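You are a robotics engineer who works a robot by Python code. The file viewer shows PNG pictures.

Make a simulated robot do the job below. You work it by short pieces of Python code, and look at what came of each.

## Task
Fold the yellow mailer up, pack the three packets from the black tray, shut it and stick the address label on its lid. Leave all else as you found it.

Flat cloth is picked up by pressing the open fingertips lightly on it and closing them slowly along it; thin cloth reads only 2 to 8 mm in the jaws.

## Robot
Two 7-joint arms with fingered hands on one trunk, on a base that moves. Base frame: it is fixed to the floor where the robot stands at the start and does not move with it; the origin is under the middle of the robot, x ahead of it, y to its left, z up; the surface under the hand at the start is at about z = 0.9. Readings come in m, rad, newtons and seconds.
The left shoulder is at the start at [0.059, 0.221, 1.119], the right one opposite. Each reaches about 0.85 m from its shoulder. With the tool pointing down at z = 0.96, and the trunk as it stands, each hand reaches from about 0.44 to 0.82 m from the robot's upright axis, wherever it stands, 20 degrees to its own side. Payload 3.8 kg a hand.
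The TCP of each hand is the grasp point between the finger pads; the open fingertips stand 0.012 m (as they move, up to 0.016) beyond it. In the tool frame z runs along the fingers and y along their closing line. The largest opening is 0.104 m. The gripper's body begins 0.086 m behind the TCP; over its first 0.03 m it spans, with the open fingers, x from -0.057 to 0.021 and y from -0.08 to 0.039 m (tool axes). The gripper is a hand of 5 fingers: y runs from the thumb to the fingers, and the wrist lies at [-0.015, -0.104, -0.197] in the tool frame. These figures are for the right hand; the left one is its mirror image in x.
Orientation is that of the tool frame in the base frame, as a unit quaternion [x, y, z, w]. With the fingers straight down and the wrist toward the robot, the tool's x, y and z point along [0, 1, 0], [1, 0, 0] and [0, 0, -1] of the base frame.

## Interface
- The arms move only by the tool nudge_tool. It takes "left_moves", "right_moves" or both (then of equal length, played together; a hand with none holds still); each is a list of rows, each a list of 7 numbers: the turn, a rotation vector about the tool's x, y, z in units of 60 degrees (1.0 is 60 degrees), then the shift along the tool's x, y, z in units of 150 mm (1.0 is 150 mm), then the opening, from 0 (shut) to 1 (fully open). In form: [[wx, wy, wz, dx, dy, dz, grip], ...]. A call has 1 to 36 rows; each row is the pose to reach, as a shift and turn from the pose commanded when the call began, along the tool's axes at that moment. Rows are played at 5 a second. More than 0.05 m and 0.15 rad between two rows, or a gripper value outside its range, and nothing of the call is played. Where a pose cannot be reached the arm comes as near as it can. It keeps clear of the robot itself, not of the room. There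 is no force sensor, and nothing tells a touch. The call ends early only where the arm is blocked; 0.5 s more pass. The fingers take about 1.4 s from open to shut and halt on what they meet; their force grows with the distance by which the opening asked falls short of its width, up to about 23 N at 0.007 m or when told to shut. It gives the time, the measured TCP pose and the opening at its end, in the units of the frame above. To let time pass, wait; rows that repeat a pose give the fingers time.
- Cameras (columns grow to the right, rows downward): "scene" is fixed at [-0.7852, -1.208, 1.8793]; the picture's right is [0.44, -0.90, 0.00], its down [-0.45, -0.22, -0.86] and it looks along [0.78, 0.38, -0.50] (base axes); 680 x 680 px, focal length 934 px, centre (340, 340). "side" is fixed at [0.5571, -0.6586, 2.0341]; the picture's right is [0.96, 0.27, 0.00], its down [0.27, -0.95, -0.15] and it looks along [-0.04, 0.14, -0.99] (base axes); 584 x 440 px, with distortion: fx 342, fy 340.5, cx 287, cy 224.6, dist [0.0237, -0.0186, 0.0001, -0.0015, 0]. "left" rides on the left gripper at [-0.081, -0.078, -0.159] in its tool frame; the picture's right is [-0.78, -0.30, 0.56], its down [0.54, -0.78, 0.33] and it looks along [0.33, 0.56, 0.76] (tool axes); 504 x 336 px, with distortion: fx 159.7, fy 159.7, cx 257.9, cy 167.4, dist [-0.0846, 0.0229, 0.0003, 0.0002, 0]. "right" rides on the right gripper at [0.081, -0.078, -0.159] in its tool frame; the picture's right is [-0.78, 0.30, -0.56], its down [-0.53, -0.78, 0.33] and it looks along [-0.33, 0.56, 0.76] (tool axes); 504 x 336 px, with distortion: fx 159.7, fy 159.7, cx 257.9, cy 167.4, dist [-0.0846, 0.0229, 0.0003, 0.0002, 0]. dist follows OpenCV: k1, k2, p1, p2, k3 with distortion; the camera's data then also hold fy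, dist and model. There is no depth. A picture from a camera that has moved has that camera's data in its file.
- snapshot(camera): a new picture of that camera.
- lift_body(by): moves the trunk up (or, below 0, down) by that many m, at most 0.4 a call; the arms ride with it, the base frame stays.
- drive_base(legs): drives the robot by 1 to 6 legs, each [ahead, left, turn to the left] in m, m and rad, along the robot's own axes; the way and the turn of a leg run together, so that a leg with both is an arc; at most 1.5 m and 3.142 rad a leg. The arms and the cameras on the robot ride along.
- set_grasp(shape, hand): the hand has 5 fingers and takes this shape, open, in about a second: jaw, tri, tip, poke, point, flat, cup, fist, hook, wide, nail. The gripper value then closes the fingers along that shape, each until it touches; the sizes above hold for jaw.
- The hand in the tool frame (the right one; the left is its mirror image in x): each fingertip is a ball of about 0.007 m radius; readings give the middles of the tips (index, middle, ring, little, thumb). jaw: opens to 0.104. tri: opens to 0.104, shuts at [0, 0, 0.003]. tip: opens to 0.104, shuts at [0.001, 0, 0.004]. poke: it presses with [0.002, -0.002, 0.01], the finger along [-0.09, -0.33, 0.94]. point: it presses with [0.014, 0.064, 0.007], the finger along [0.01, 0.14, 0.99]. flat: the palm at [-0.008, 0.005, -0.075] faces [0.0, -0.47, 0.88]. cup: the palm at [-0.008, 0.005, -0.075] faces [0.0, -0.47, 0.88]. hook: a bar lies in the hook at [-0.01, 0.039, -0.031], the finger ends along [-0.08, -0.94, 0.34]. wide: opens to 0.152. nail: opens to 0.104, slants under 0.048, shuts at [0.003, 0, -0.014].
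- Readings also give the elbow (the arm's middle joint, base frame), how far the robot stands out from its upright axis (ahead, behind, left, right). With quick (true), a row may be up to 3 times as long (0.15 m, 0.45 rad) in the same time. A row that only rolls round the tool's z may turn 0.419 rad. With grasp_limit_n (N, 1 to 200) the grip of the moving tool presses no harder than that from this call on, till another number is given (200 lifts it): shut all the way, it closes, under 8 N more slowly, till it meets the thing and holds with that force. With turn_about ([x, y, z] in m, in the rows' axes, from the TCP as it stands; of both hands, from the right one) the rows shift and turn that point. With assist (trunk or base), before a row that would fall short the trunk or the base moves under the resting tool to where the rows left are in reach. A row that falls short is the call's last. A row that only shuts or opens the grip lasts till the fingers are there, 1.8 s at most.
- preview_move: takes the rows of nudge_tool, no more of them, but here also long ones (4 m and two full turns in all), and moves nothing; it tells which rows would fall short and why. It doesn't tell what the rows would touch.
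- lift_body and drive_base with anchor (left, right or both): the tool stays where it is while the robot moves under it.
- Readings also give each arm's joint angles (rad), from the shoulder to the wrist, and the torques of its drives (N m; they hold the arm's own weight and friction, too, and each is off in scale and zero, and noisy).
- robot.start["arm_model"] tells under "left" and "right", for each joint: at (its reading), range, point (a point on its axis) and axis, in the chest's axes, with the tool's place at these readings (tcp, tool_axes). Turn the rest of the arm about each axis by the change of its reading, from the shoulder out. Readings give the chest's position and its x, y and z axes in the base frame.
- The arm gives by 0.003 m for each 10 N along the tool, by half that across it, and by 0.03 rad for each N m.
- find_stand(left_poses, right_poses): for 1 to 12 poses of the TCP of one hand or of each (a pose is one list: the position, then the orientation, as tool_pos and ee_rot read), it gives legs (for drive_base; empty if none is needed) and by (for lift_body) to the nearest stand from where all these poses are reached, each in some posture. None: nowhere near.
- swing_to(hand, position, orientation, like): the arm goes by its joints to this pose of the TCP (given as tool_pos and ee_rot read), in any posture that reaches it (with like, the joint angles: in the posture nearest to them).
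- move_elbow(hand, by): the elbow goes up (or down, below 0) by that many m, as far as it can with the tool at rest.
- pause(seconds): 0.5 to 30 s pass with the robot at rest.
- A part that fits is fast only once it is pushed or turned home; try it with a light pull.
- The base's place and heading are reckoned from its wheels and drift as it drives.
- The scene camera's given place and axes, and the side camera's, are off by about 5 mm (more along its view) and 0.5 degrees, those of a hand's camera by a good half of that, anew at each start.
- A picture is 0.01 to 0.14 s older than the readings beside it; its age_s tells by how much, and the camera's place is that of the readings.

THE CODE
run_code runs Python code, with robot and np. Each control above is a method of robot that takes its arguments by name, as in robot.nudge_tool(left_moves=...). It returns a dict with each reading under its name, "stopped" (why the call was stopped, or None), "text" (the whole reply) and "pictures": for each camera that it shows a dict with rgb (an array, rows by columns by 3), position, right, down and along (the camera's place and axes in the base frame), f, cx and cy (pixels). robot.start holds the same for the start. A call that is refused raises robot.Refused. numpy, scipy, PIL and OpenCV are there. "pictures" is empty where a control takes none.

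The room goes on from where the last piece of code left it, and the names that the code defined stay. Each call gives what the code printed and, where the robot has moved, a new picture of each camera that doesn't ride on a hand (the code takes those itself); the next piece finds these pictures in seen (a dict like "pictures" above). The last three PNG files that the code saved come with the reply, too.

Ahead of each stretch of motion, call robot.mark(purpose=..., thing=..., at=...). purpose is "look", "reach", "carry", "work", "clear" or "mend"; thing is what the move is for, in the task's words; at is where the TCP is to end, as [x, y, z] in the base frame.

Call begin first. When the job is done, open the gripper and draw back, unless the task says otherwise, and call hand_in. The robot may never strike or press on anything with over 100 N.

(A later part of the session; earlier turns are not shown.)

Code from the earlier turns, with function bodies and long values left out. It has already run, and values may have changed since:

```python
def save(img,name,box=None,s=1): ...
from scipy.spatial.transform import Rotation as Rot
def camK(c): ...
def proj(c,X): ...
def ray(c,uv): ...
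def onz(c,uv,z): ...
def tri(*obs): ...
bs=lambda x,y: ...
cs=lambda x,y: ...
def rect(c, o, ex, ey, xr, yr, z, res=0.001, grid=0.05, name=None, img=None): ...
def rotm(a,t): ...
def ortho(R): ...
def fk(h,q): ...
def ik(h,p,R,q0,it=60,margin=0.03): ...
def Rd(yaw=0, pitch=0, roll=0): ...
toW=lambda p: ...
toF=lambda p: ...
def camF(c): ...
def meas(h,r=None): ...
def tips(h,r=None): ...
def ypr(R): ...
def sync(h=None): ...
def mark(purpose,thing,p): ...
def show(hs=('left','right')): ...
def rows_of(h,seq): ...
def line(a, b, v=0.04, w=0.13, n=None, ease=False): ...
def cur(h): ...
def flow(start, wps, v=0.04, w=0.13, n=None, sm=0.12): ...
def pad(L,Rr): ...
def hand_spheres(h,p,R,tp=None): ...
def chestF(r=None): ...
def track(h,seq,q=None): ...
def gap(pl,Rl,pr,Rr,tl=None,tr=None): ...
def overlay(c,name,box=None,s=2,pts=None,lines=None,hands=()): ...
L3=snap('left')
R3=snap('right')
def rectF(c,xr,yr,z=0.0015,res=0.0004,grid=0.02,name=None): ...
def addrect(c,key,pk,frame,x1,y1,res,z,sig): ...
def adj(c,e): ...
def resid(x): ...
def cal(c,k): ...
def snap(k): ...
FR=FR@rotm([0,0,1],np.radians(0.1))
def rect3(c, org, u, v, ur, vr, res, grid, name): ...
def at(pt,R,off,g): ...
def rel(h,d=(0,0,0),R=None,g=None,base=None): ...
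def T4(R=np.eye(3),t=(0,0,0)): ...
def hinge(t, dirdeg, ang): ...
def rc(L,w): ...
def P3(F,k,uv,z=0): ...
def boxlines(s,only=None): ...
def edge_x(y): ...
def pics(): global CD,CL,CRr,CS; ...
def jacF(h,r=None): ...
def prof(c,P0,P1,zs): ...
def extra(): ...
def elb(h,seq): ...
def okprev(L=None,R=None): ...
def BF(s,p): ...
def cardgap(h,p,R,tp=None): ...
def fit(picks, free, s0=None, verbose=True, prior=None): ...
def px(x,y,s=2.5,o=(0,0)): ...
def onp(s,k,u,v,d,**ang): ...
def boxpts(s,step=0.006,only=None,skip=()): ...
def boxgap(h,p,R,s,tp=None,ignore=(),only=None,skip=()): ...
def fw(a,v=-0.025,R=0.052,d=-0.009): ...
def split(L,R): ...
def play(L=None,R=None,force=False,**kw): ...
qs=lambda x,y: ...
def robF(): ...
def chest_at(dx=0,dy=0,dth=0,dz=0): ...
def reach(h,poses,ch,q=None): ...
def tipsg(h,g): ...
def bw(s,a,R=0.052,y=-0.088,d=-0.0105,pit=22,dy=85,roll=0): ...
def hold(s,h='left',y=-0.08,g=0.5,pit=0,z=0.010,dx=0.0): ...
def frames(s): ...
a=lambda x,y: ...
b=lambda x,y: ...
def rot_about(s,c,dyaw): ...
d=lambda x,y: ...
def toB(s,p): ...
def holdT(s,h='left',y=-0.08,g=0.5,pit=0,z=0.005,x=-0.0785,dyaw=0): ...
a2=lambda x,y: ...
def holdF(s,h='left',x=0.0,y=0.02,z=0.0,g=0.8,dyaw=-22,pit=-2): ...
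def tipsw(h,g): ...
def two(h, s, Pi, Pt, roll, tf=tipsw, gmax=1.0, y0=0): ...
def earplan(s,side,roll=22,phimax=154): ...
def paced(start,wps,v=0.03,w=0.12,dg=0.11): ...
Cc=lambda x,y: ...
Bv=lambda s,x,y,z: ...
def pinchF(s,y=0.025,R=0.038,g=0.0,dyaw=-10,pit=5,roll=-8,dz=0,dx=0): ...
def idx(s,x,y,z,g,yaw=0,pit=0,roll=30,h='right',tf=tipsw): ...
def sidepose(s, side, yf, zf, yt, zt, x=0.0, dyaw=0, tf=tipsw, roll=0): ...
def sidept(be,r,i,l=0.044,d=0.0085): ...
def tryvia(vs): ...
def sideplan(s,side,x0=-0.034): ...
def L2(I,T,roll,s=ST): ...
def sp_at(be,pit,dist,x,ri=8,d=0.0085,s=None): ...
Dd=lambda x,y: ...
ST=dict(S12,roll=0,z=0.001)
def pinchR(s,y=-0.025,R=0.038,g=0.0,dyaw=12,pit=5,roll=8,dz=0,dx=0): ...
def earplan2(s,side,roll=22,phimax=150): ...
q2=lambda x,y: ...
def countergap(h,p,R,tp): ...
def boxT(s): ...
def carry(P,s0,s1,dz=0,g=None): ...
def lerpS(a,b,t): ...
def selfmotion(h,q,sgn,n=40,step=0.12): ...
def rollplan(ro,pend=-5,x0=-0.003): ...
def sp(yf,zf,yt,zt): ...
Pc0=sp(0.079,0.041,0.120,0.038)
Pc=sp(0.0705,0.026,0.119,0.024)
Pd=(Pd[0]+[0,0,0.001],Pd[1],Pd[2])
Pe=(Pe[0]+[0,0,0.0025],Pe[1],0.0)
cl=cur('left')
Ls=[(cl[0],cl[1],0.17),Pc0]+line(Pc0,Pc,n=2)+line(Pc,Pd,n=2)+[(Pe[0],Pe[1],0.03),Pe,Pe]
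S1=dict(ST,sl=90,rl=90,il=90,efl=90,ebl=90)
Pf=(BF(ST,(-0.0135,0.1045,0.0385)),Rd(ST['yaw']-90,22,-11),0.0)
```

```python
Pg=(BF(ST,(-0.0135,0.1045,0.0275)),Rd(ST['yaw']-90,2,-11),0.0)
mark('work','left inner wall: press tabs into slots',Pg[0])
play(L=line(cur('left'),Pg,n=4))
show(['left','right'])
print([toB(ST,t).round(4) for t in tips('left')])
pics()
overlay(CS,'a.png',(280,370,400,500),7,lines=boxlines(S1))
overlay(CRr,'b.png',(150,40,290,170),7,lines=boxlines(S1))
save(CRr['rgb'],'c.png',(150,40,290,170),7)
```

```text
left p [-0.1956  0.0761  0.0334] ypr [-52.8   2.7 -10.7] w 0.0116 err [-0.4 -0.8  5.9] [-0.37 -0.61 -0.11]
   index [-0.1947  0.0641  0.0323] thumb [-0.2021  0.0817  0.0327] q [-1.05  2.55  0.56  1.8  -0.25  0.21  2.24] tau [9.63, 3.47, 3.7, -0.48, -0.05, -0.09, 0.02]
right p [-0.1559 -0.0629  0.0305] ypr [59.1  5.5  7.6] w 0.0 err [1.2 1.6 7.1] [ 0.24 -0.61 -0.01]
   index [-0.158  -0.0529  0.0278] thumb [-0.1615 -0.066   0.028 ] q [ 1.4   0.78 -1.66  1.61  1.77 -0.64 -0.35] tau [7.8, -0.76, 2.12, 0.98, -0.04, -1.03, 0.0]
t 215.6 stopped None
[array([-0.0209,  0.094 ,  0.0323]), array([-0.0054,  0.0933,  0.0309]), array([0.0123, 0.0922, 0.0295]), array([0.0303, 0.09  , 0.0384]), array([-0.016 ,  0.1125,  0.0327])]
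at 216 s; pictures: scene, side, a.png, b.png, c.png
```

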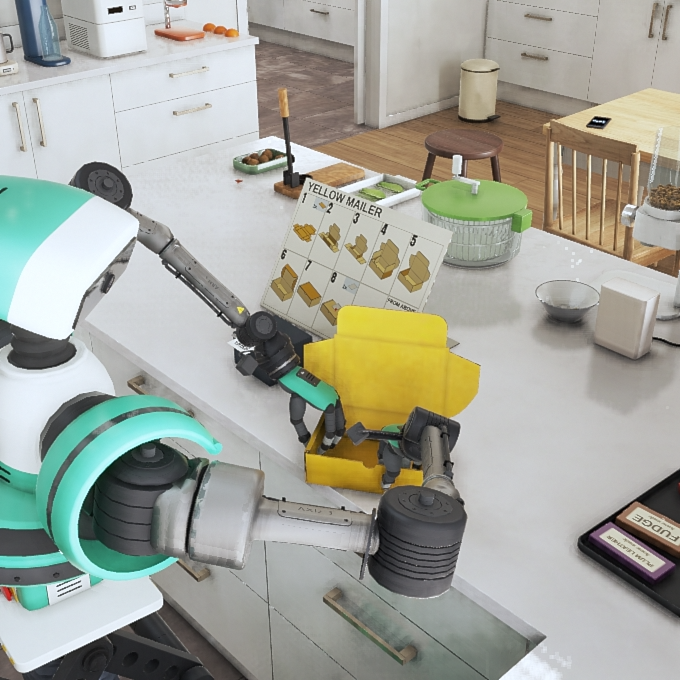

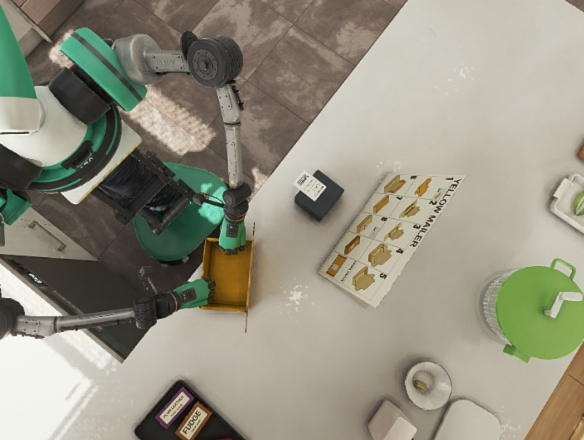

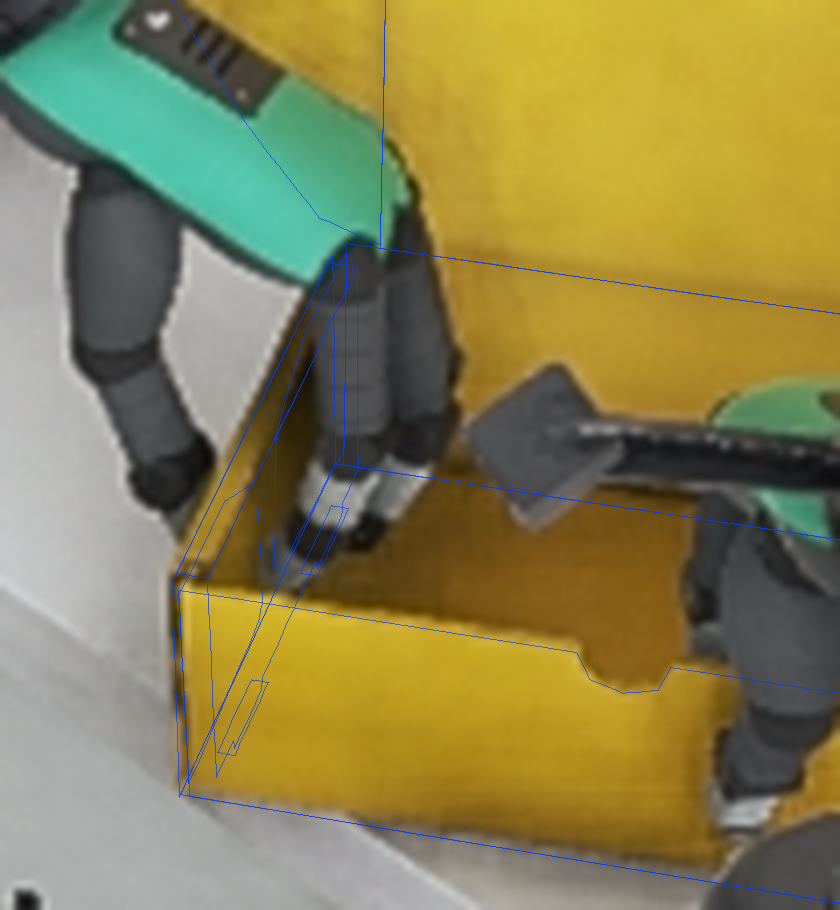

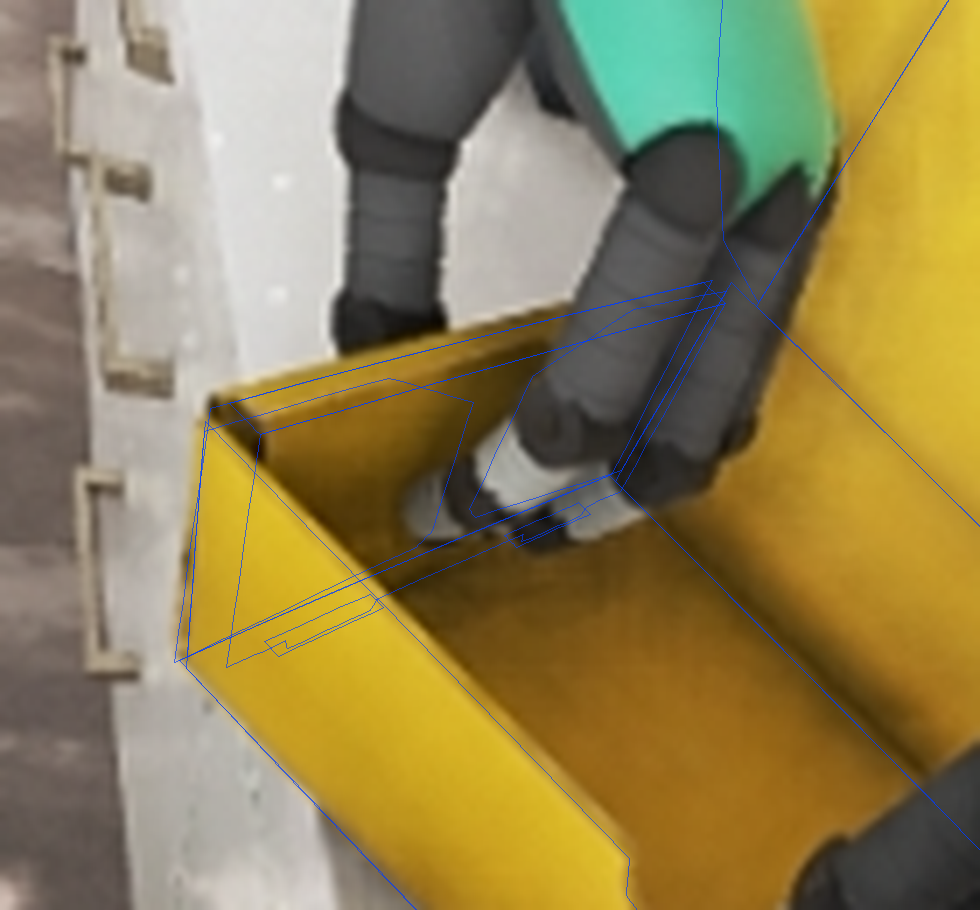

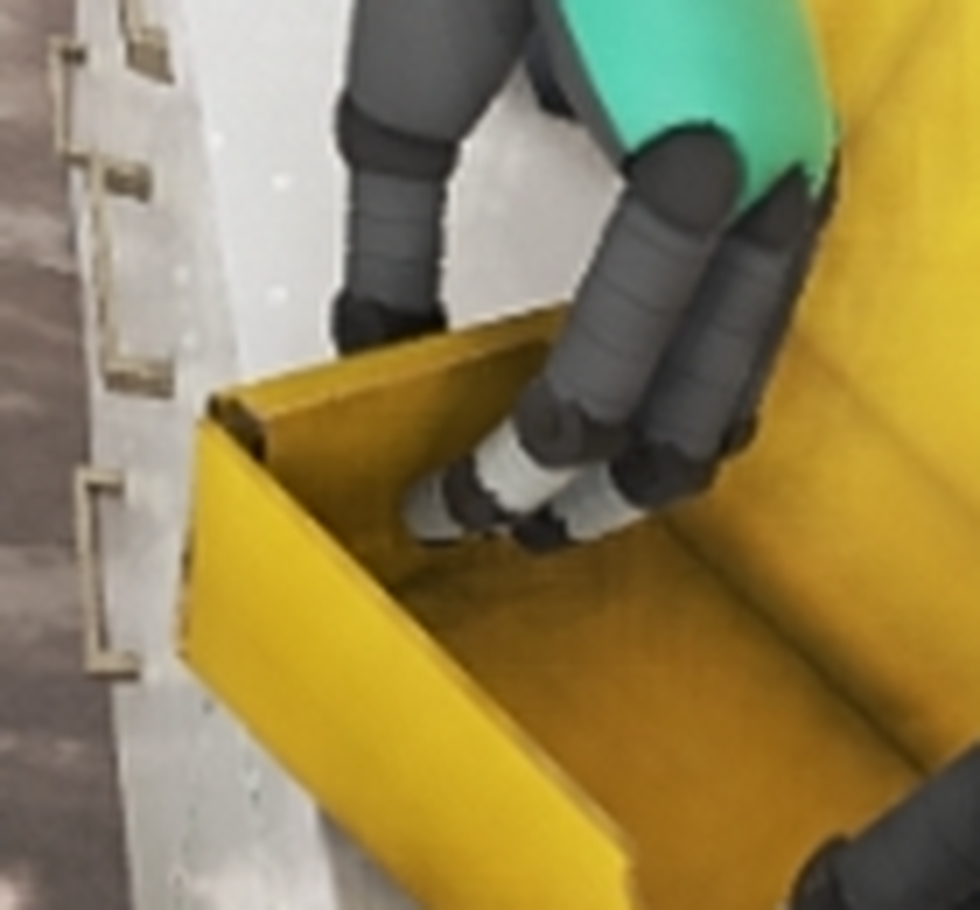

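```python
c=cur('left')
mark('clear','left side wall: let go',c[0])
play(L=[(c[0],c[1],0.24)])
show(['left','right'])
pics()
overlay(CRr,'b.png',(150,40,290,170),7,lines=boxlines(S1))
save(CRr['rgb'],'c.png',(150,40,290,170),7)
save(CS['rgb'],'a.png',(280,370,400,500),7)
```

```text
left p [-0.1966  0.0766  0.0279] ypr [-52.6   2.4 -10.8] w 0.0354 err [-1.5 -0.3  0.4] [-0.23 -0.38 -0.02]
   index [-0.1867  0.052   0.026 ] thumb [-0.2127  0.096   0.0233] q [-1.06  2.56  0.56  1.8  -0.26  0.2   2.24] tau [14.06, 0.94, 5.67, -1.76, 0.08, -0.39, -0.02]
right p [-0.156  -0.0629  0.0304] ypr [59.2  5.6  7.7] w 0.0 err [1.1 1.5 7. ] [ 0.37 -0.62  0.08]
   index [-0.1581 -0.0529  0.0277] thumb [-0.1615 -0.066   0.0279] q [ 1.4   0.79 -1.66  1.61  1.77 -0.64 -0.34] tau [7.8, 0.07, 2.23, 0.52, -0.21, -0.71, -0.06]
t 217.0 stopped None
at 217 s; pictures: scene, side, b.png, c.png, a.png
```

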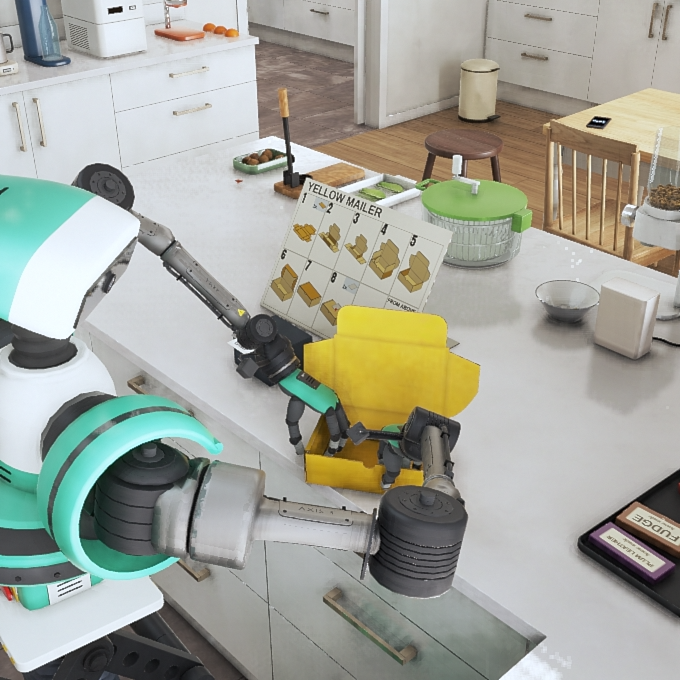

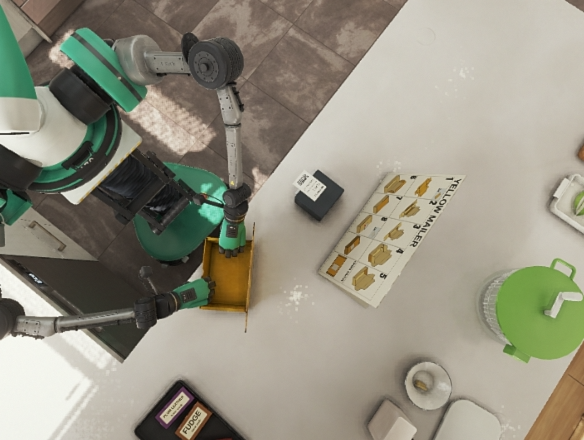

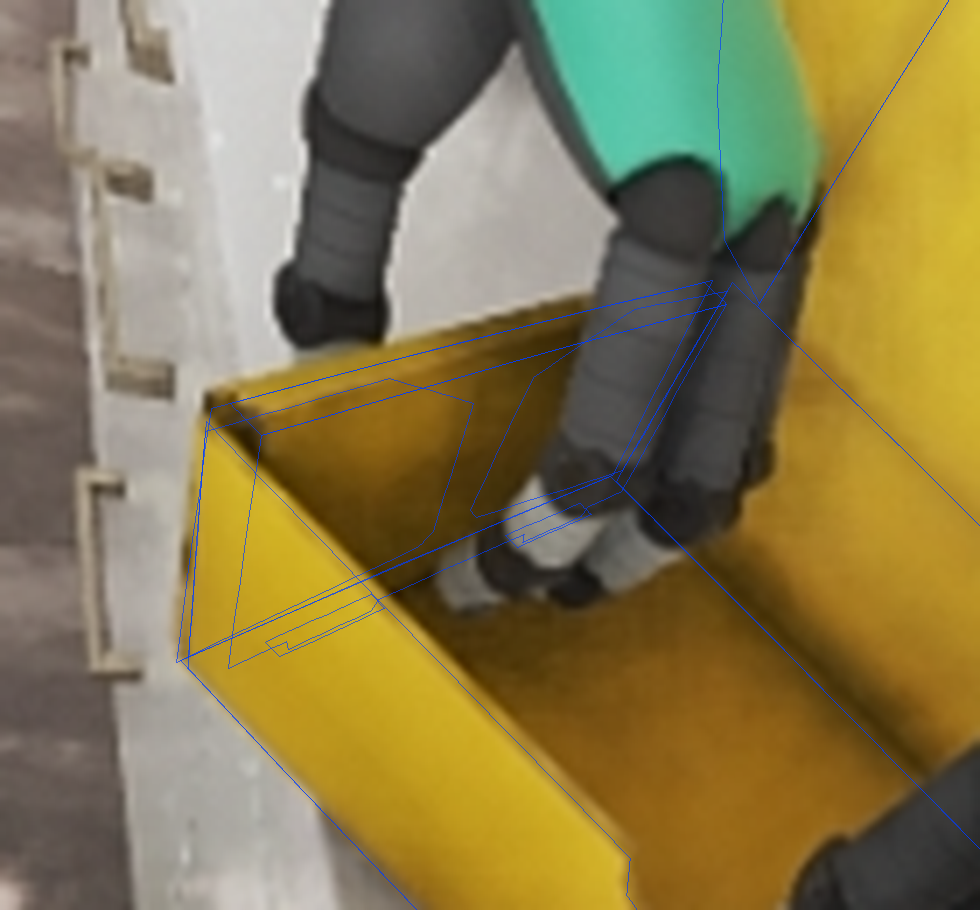

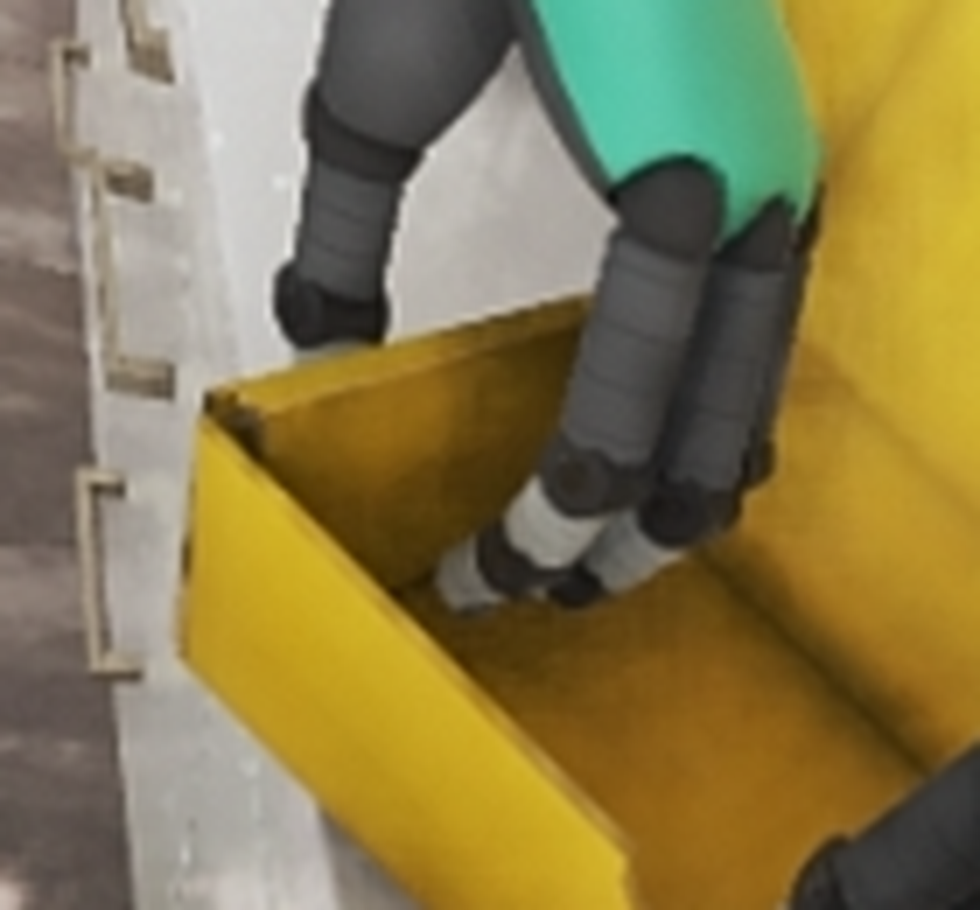

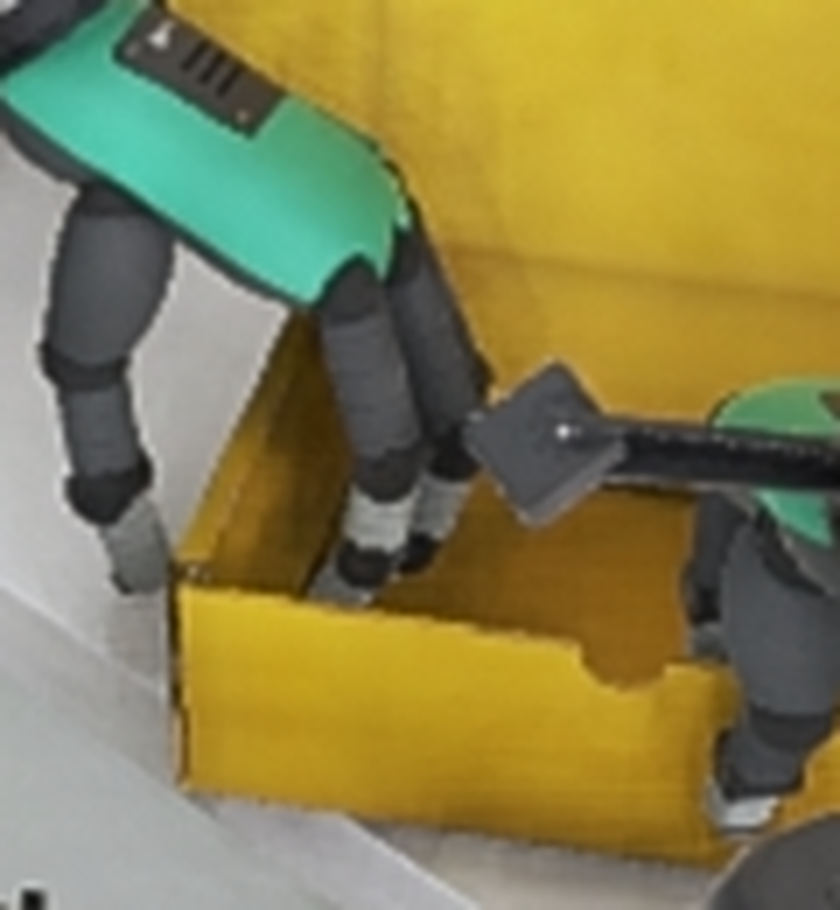

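```python
ST.update(sl=90,rl=90,il=90,efl=90,ebl=90,x=-0.1205,y=0.004,yaw=37.3,front=87,back=85)
save(CS['rgb'],'a.png',(570,460,680,620),7)
save(CD['rgb'],'b.png',(125,370,260,440),9)
save(CD['rgb'],'c.png',(280,160,355,230),13)
```

```text
at 217 s; pictures: a.png, b.png, c.png
```

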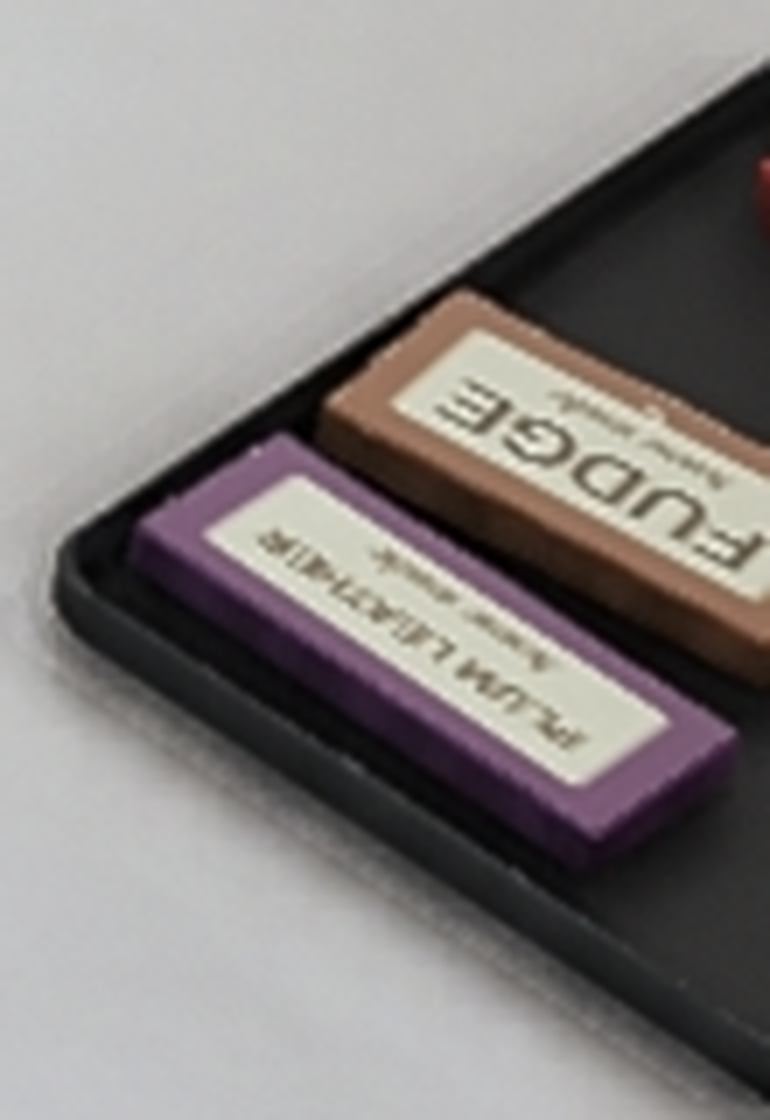

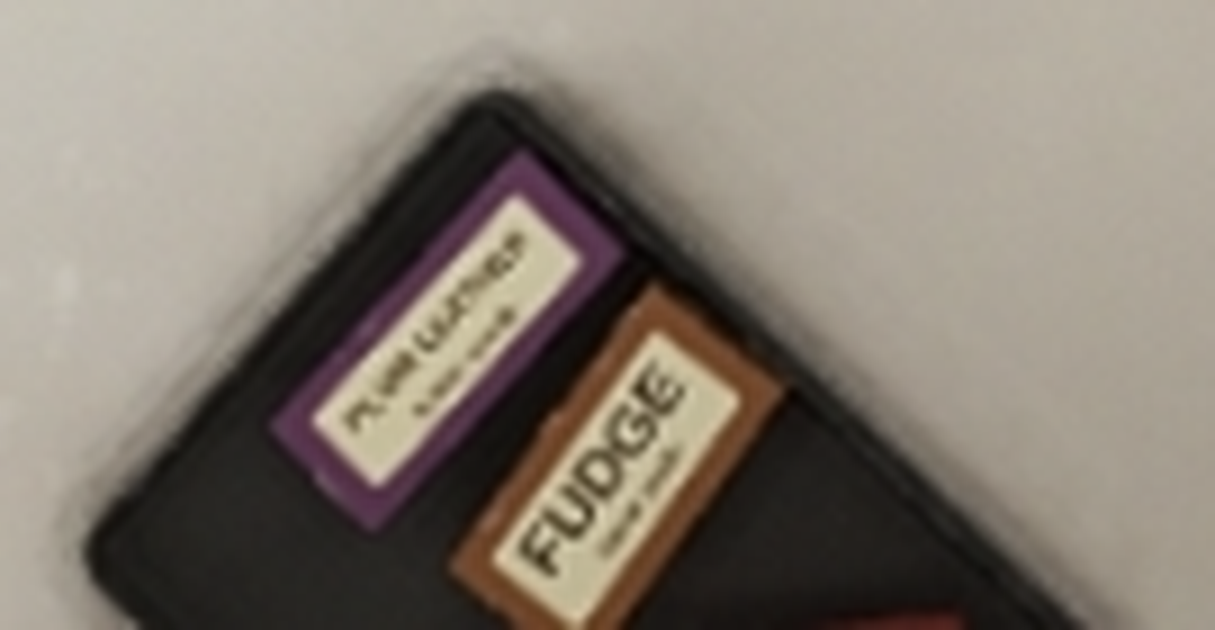

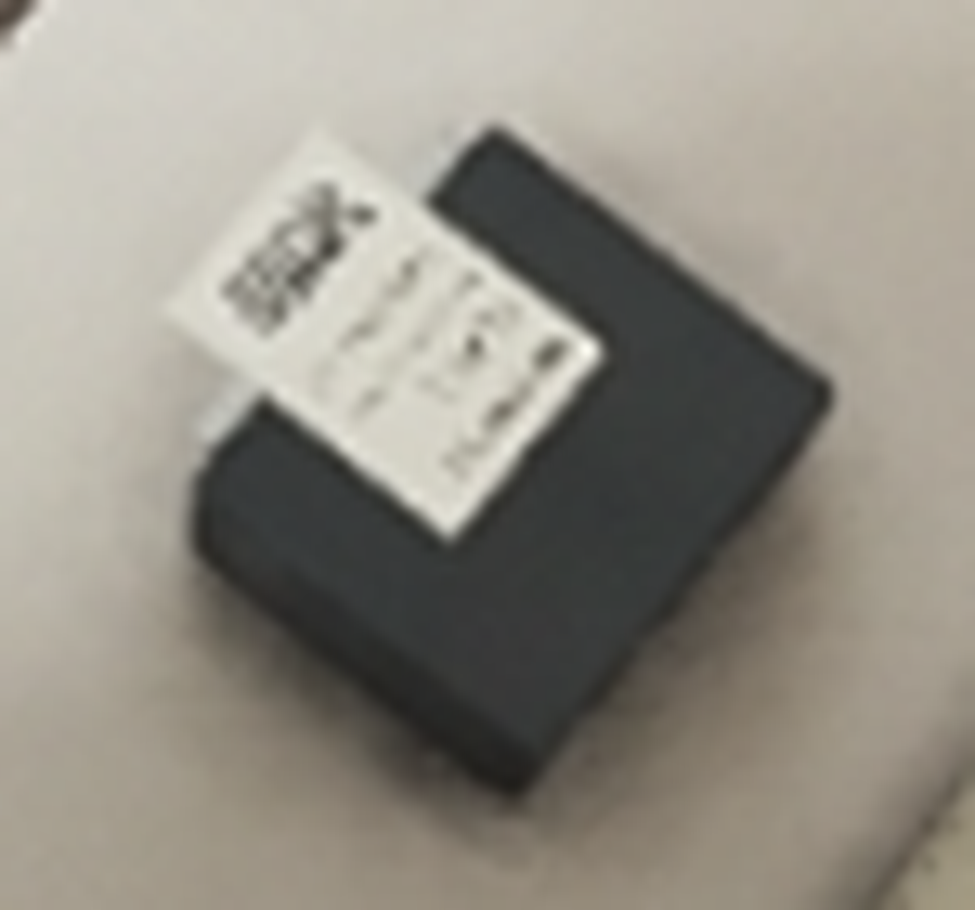

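```python
cs,cd=camF(CS),camF(CD)
qs=lambda x,y:px(x,y,7,(570,460));qd=lambda x,y:px(x,y,9,(125,370))
PP={}
for k,(a_,b_) in dict(pA=((133,530),(525,148)),pB=((278,432),(628,246)),pC=((740,738),(374,534)),pD=((595,838),(270,426)),bA=((320,402),(655,283)),bB=((462,290),(790,388)),bD=((758,650),(448,566)),r=((760,158),(965,612)),
   lA=((203,535),(517,194)),lB=((303,475),(584,260)),lC=((670,718),(378,490)),lD=((578,786),(311,422)),fA=((388,404),(659,330)),fB=((478,330),(742,398)),fD=((738,603),(491,562))).items():
    X,e=tri((cs,qs(*a_)),(cd,qd(*b_)));PP[k]=X;print(k,X.round(4),e)
def drop(c,X,uv):
    f=lambda z:np.linalg.norm(proj(c,np.array([X[0],X[1],z]))-np.array(uv))
    zs=np.arange(-0.02,0.06,0.0002);return zs[np.argmin([f(z) for z in zs])]
print('purple bottom',drop(cs,PP['pD'],qs(590,872)),'brown bottom',drop(cs,PP['bD'],qs(754,688)))
for a_,b_ in(('pA','pB'),('pD','pC'),('pA','pD'),('pB','pC'),('bA','bB'),('bA','bD')):
    d=PP[b_]-PP[a_];print(a_,b_,np.linalg.norm(d[:2]).round(4),np.degrees(np.arctan2(d[1],d[0])).round(1))
print('tray corner',tri((cs,qs(66,560)),(cd,qd(500,100))))
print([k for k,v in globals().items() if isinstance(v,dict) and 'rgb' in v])
```

```text
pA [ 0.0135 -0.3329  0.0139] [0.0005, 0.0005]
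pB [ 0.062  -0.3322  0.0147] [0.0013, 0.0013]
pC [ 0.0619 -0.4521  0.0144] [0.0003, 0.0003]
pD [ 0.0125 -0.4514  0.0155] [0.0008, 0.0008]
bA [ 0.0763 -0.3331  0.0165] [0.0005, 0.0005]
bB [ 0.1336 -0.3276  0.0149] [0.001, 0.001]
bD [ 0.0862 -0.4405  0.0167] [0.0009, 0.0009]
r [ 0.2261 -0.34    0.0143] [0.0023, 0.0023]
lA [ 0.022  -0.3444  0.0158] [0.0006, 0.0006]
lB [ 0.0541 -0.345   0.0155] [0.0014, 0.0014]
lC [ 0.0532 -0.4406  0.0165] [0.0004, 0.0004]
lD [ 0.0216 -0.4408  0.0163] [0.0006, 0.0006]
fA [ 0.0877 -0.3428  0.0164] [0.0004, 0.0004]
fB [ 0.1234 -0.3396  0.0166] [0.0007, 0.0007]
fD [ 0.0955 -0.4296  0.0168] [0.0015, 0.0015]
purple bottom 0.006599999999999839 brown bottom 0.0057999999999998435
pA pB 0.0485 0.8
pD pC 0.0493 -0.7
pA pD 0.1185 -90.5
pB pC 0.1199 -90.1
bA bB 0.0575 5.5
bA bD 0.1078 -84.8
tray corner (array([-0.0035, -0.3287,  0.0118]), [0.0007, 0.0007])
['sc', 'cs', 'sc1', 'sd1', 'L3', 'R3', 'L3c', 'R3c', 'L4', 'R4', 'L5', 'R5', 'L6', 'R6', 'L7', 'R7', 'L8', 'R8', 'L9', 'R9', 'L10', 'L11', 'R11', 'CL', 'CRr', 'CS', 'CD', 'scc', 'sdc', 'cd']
at 217 s; pictures: none, as the robot has not moved
```

```python
ims=[]
for k in ['R3','R3c','R4','R5','R6','R7','R8','R9','R11','L3','L4','L5','L6','L7','L8','L9','L10','L11']:
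    c=globals()[k]
    try:
        cf=camF(c);X=np.array([0.225,-0.40,0.015]);d=(X-cf['position'])@cf['along'];u=proj(cf,X);print(k,cf['position'].round(2),round(d,2),u.round(0))
    except Exception as e:print(k,e)
save(robot.start['pictures']['side']['rgb'],'a.png',(125,340,300,440),6)
```

```text
R3 [-0.19  0.02  0.2 ] 0.52 [362. 155.]
R3c [-0.19  0.02  0.2 ] 0.52 [362. 155.]
R4 [-0.2   0.02  0.16] 0.5 [369. 154.]
R5 [-0.19  0.02  0.15] 0.49 [371. 156.]
R6 [-0.2   0.02  0.15] 0.49 [371. 153.]
R7 [-0.19  0.02  0.15] 0.49 [371. 156.]
R8 [-0.18  0.02  0.18] 0.5 [362. 162.]
R9 [-0.19  0.04  0.15] 0.49 [376. 164.]
R11 [-0.19  0.03  0.16] 0.5 [369. 169.]
L3 [-0.08  0.12  0.2 ] 0.52 [200.  77.]
L4 [-0.08  0.11  0.17] 0.49 [193.  74.]
L5 [-0.08  0.11  0.17] 0.49 [193.  74.]
L6 [-0.08  0.11  0.17] 0.49 [193.  74.]
L7 [-0.08  0.11  0.17] 0.49 [193.  74.]
L8 [-0.08  0.11  0.17] 0.49 [193.  74.]
L9 [-0.07  0.08  0.16] 0.48 [187.  93.]
L10 [-0.07  0.08  0.17] 0.48 [186.  93.]
L11 [-0.07  0.08  0.17] 0.48 [187.  93.]
at 217 s; pictures: a.png
```

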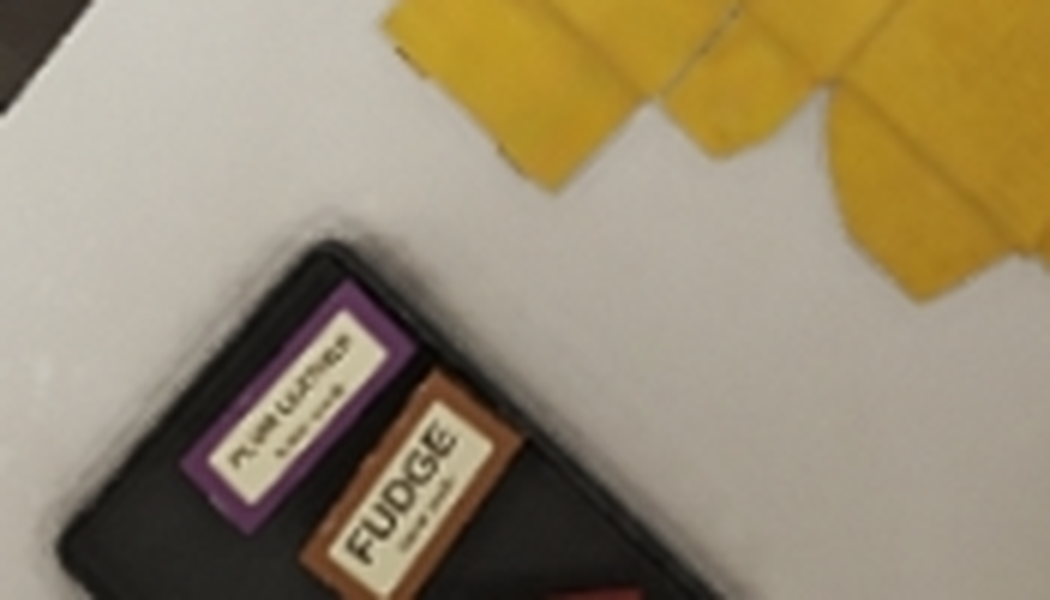

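```python
rectF(R3,(-0.05,0.35),(-0.56,-0.28),z=0.016,res=0.0004,grid=0.05,name='a.png')
rectF(L3,(-0.05,0.35),(-0.56,-0.28),z=0.016,res=0.0004,grid=0.05,name='b.png')
rectF(CD,(-0.05,0.35),(-0.56,-0.28),z=0.016,res=0.0004,grid=0.05,name='c.png')
```

```text
at 217 s; pictures: a.png, b.png, c.png
```

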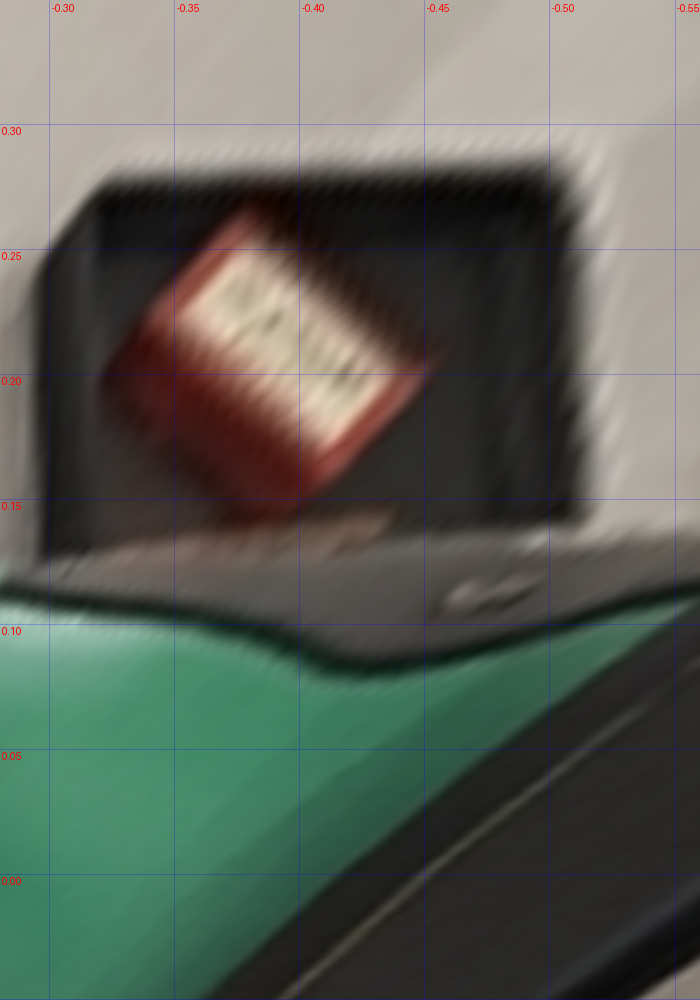

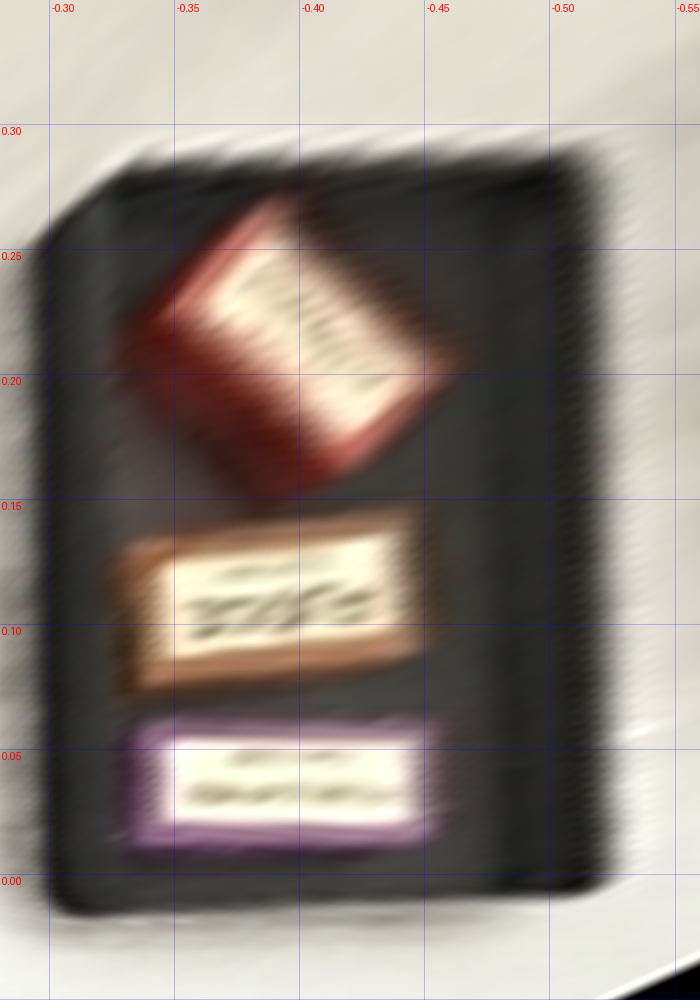

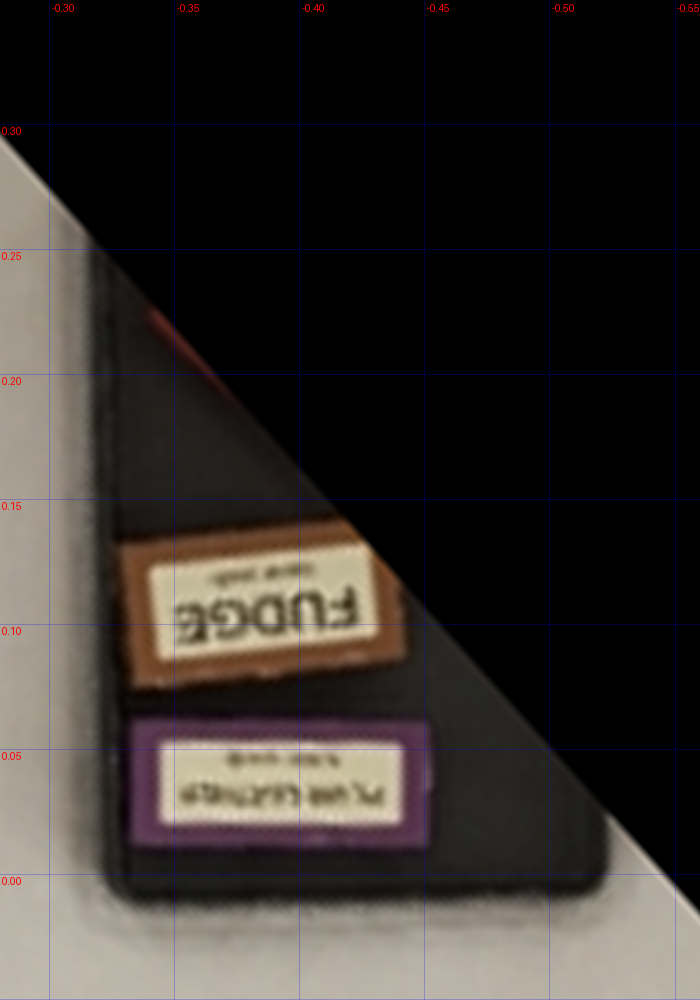

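```python
def poseW(p,R):return [float(x) for x in toW(p)]+[float(x) for x in Rot.from_matrix(FR@R).as_quat()]
red=np.array([0.216,-0.398,0.015]);brown=np.array([0.110,-0.384,0.015]);purple=np.array([0.0375,-0.392,0.015])
boxP=(np.array([-0.09,-0.03,0.03]),Rd(5,0,0))
for nm,ps in dict(red45=[(red,Rd(-45,0,0))],red45r=[(red,Rd(-45,0,0)),boxP],redlong=[(red,Rd(45,0,-25)),boxP],brown=[(brown,Rd(5,0,0)),boxP],purple=[(purple,Rd(0,0,0)),boxP]).items():
    r=robot.find_stand(right_poses=[poseW(*p) for p in ps]);print(nm,r['text'][:300].replace('\n',' | '))
print(robot.start['stands out'],robF(),chestF()[0])
am=robot.start['arm_model']['right'];pt=np.array(am['point']);print(pt.round(3))
q=np.array(am['at']);q[3]=0.03;P_=fk('right',q)[2];print('max shoulder-wrist',[np.linalg.norm(fk('right',np.r_[q[:3],a_,q[4:]])[2][5]-P_[1]).round(3) for a_ in(0.03,0.2,0.4,0.6,0.8)])
rectF(CD,(-1.1,-0.1),(-0.6,0.5),z=-0.68,res=0.001,grid=0.1,name='a.png')
```

```text
red45 legs: [[0.15, -0.075, 0.0], [0.0, 0.0, 0.524]] | by: -0.1
red45r legs: [[0.15, -0.075, 0.0], [0.0, 0.0, 0.524]] | by: -0.1
redlong legs: [[0.15, -0.075, 0.0], [0.0, 0.0, 0.262]] | by: -0.2
brown legs: [[0.15, -0.075, 0.0]] | by: -0.1
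purple legs: [[0.075, 0.0, 0.0]] | by: -0.1
[0.569, 0.322, 0.295, 0.564] (np.float64(-0.6603119011689979), np.float64(-0.0012109025578250525), np.float64(-0.013354355530952999)) [-0.6764 -0.0019  0.3491]
[[ 0.04  -0.152  0.   ]
 [ 0.04  -0.221  0.   ]
 [ 0.049 -0.303 -0.029]
 [ 0.083 -0.503 -0.07 ]
 [ 0.126 -0.519  0.029]
 [ 0.2   -0.494  0.238]
 [ 0.24  -0.494  0.2  ]]
max shoulder-wrist [np.float64(0.621), np.float64(0.623), np.float64(0.619), np.float64(0.61), np.float64(0.594)]
at 217 s; pictures: scene, side, a.png
```

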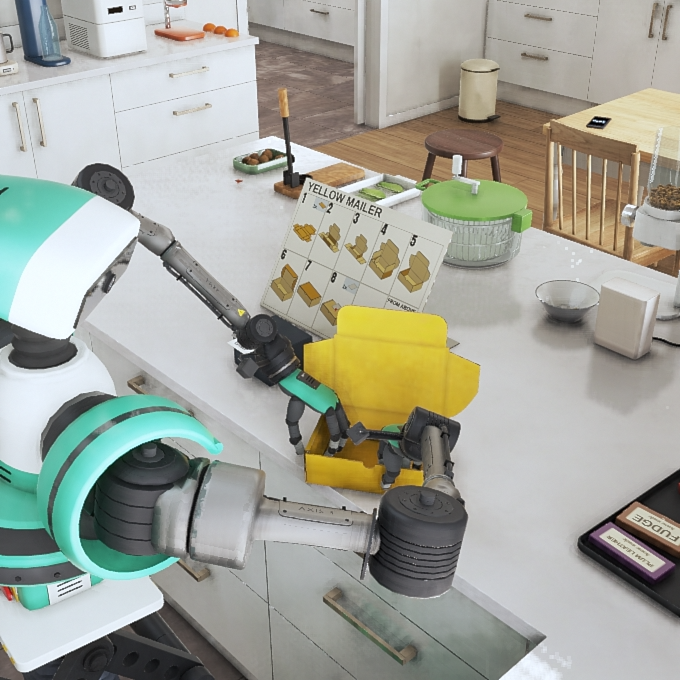

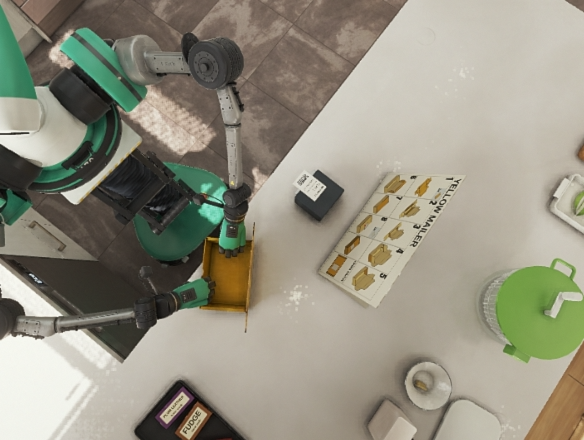

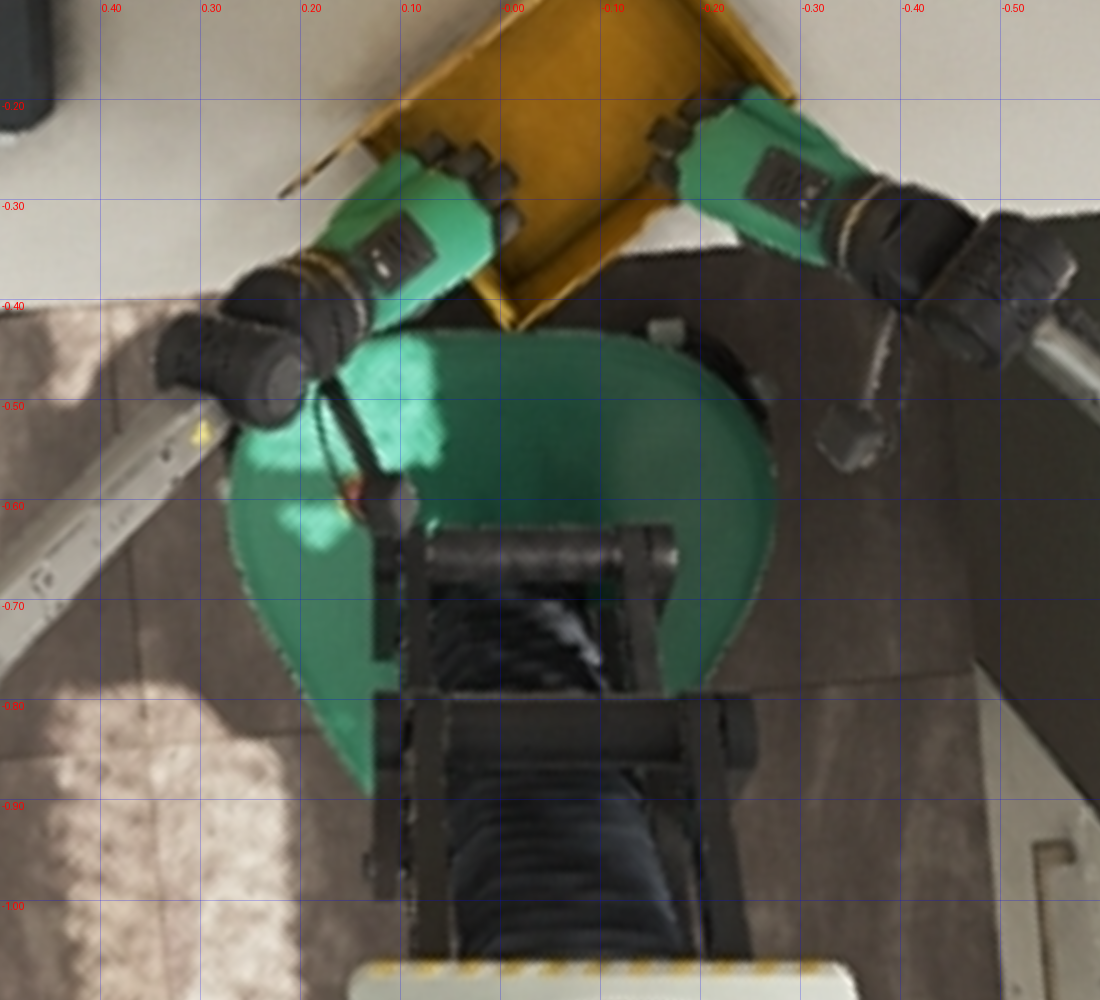

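```python
save(CL['rgb'],'a.png',None,2);save(CRr['rgb'],'b.png',None,2)
save(CS['rgb'],'c.png',(0,480,560,680),2.2)
print(camF(CD)['position'],camF(CS)['position'])
```

```text
[0.0256 0.1297 1.1258] [-0.937  -0.9569  0.9808]
at 217 s; pictures: a.png, b.png, c.png
```

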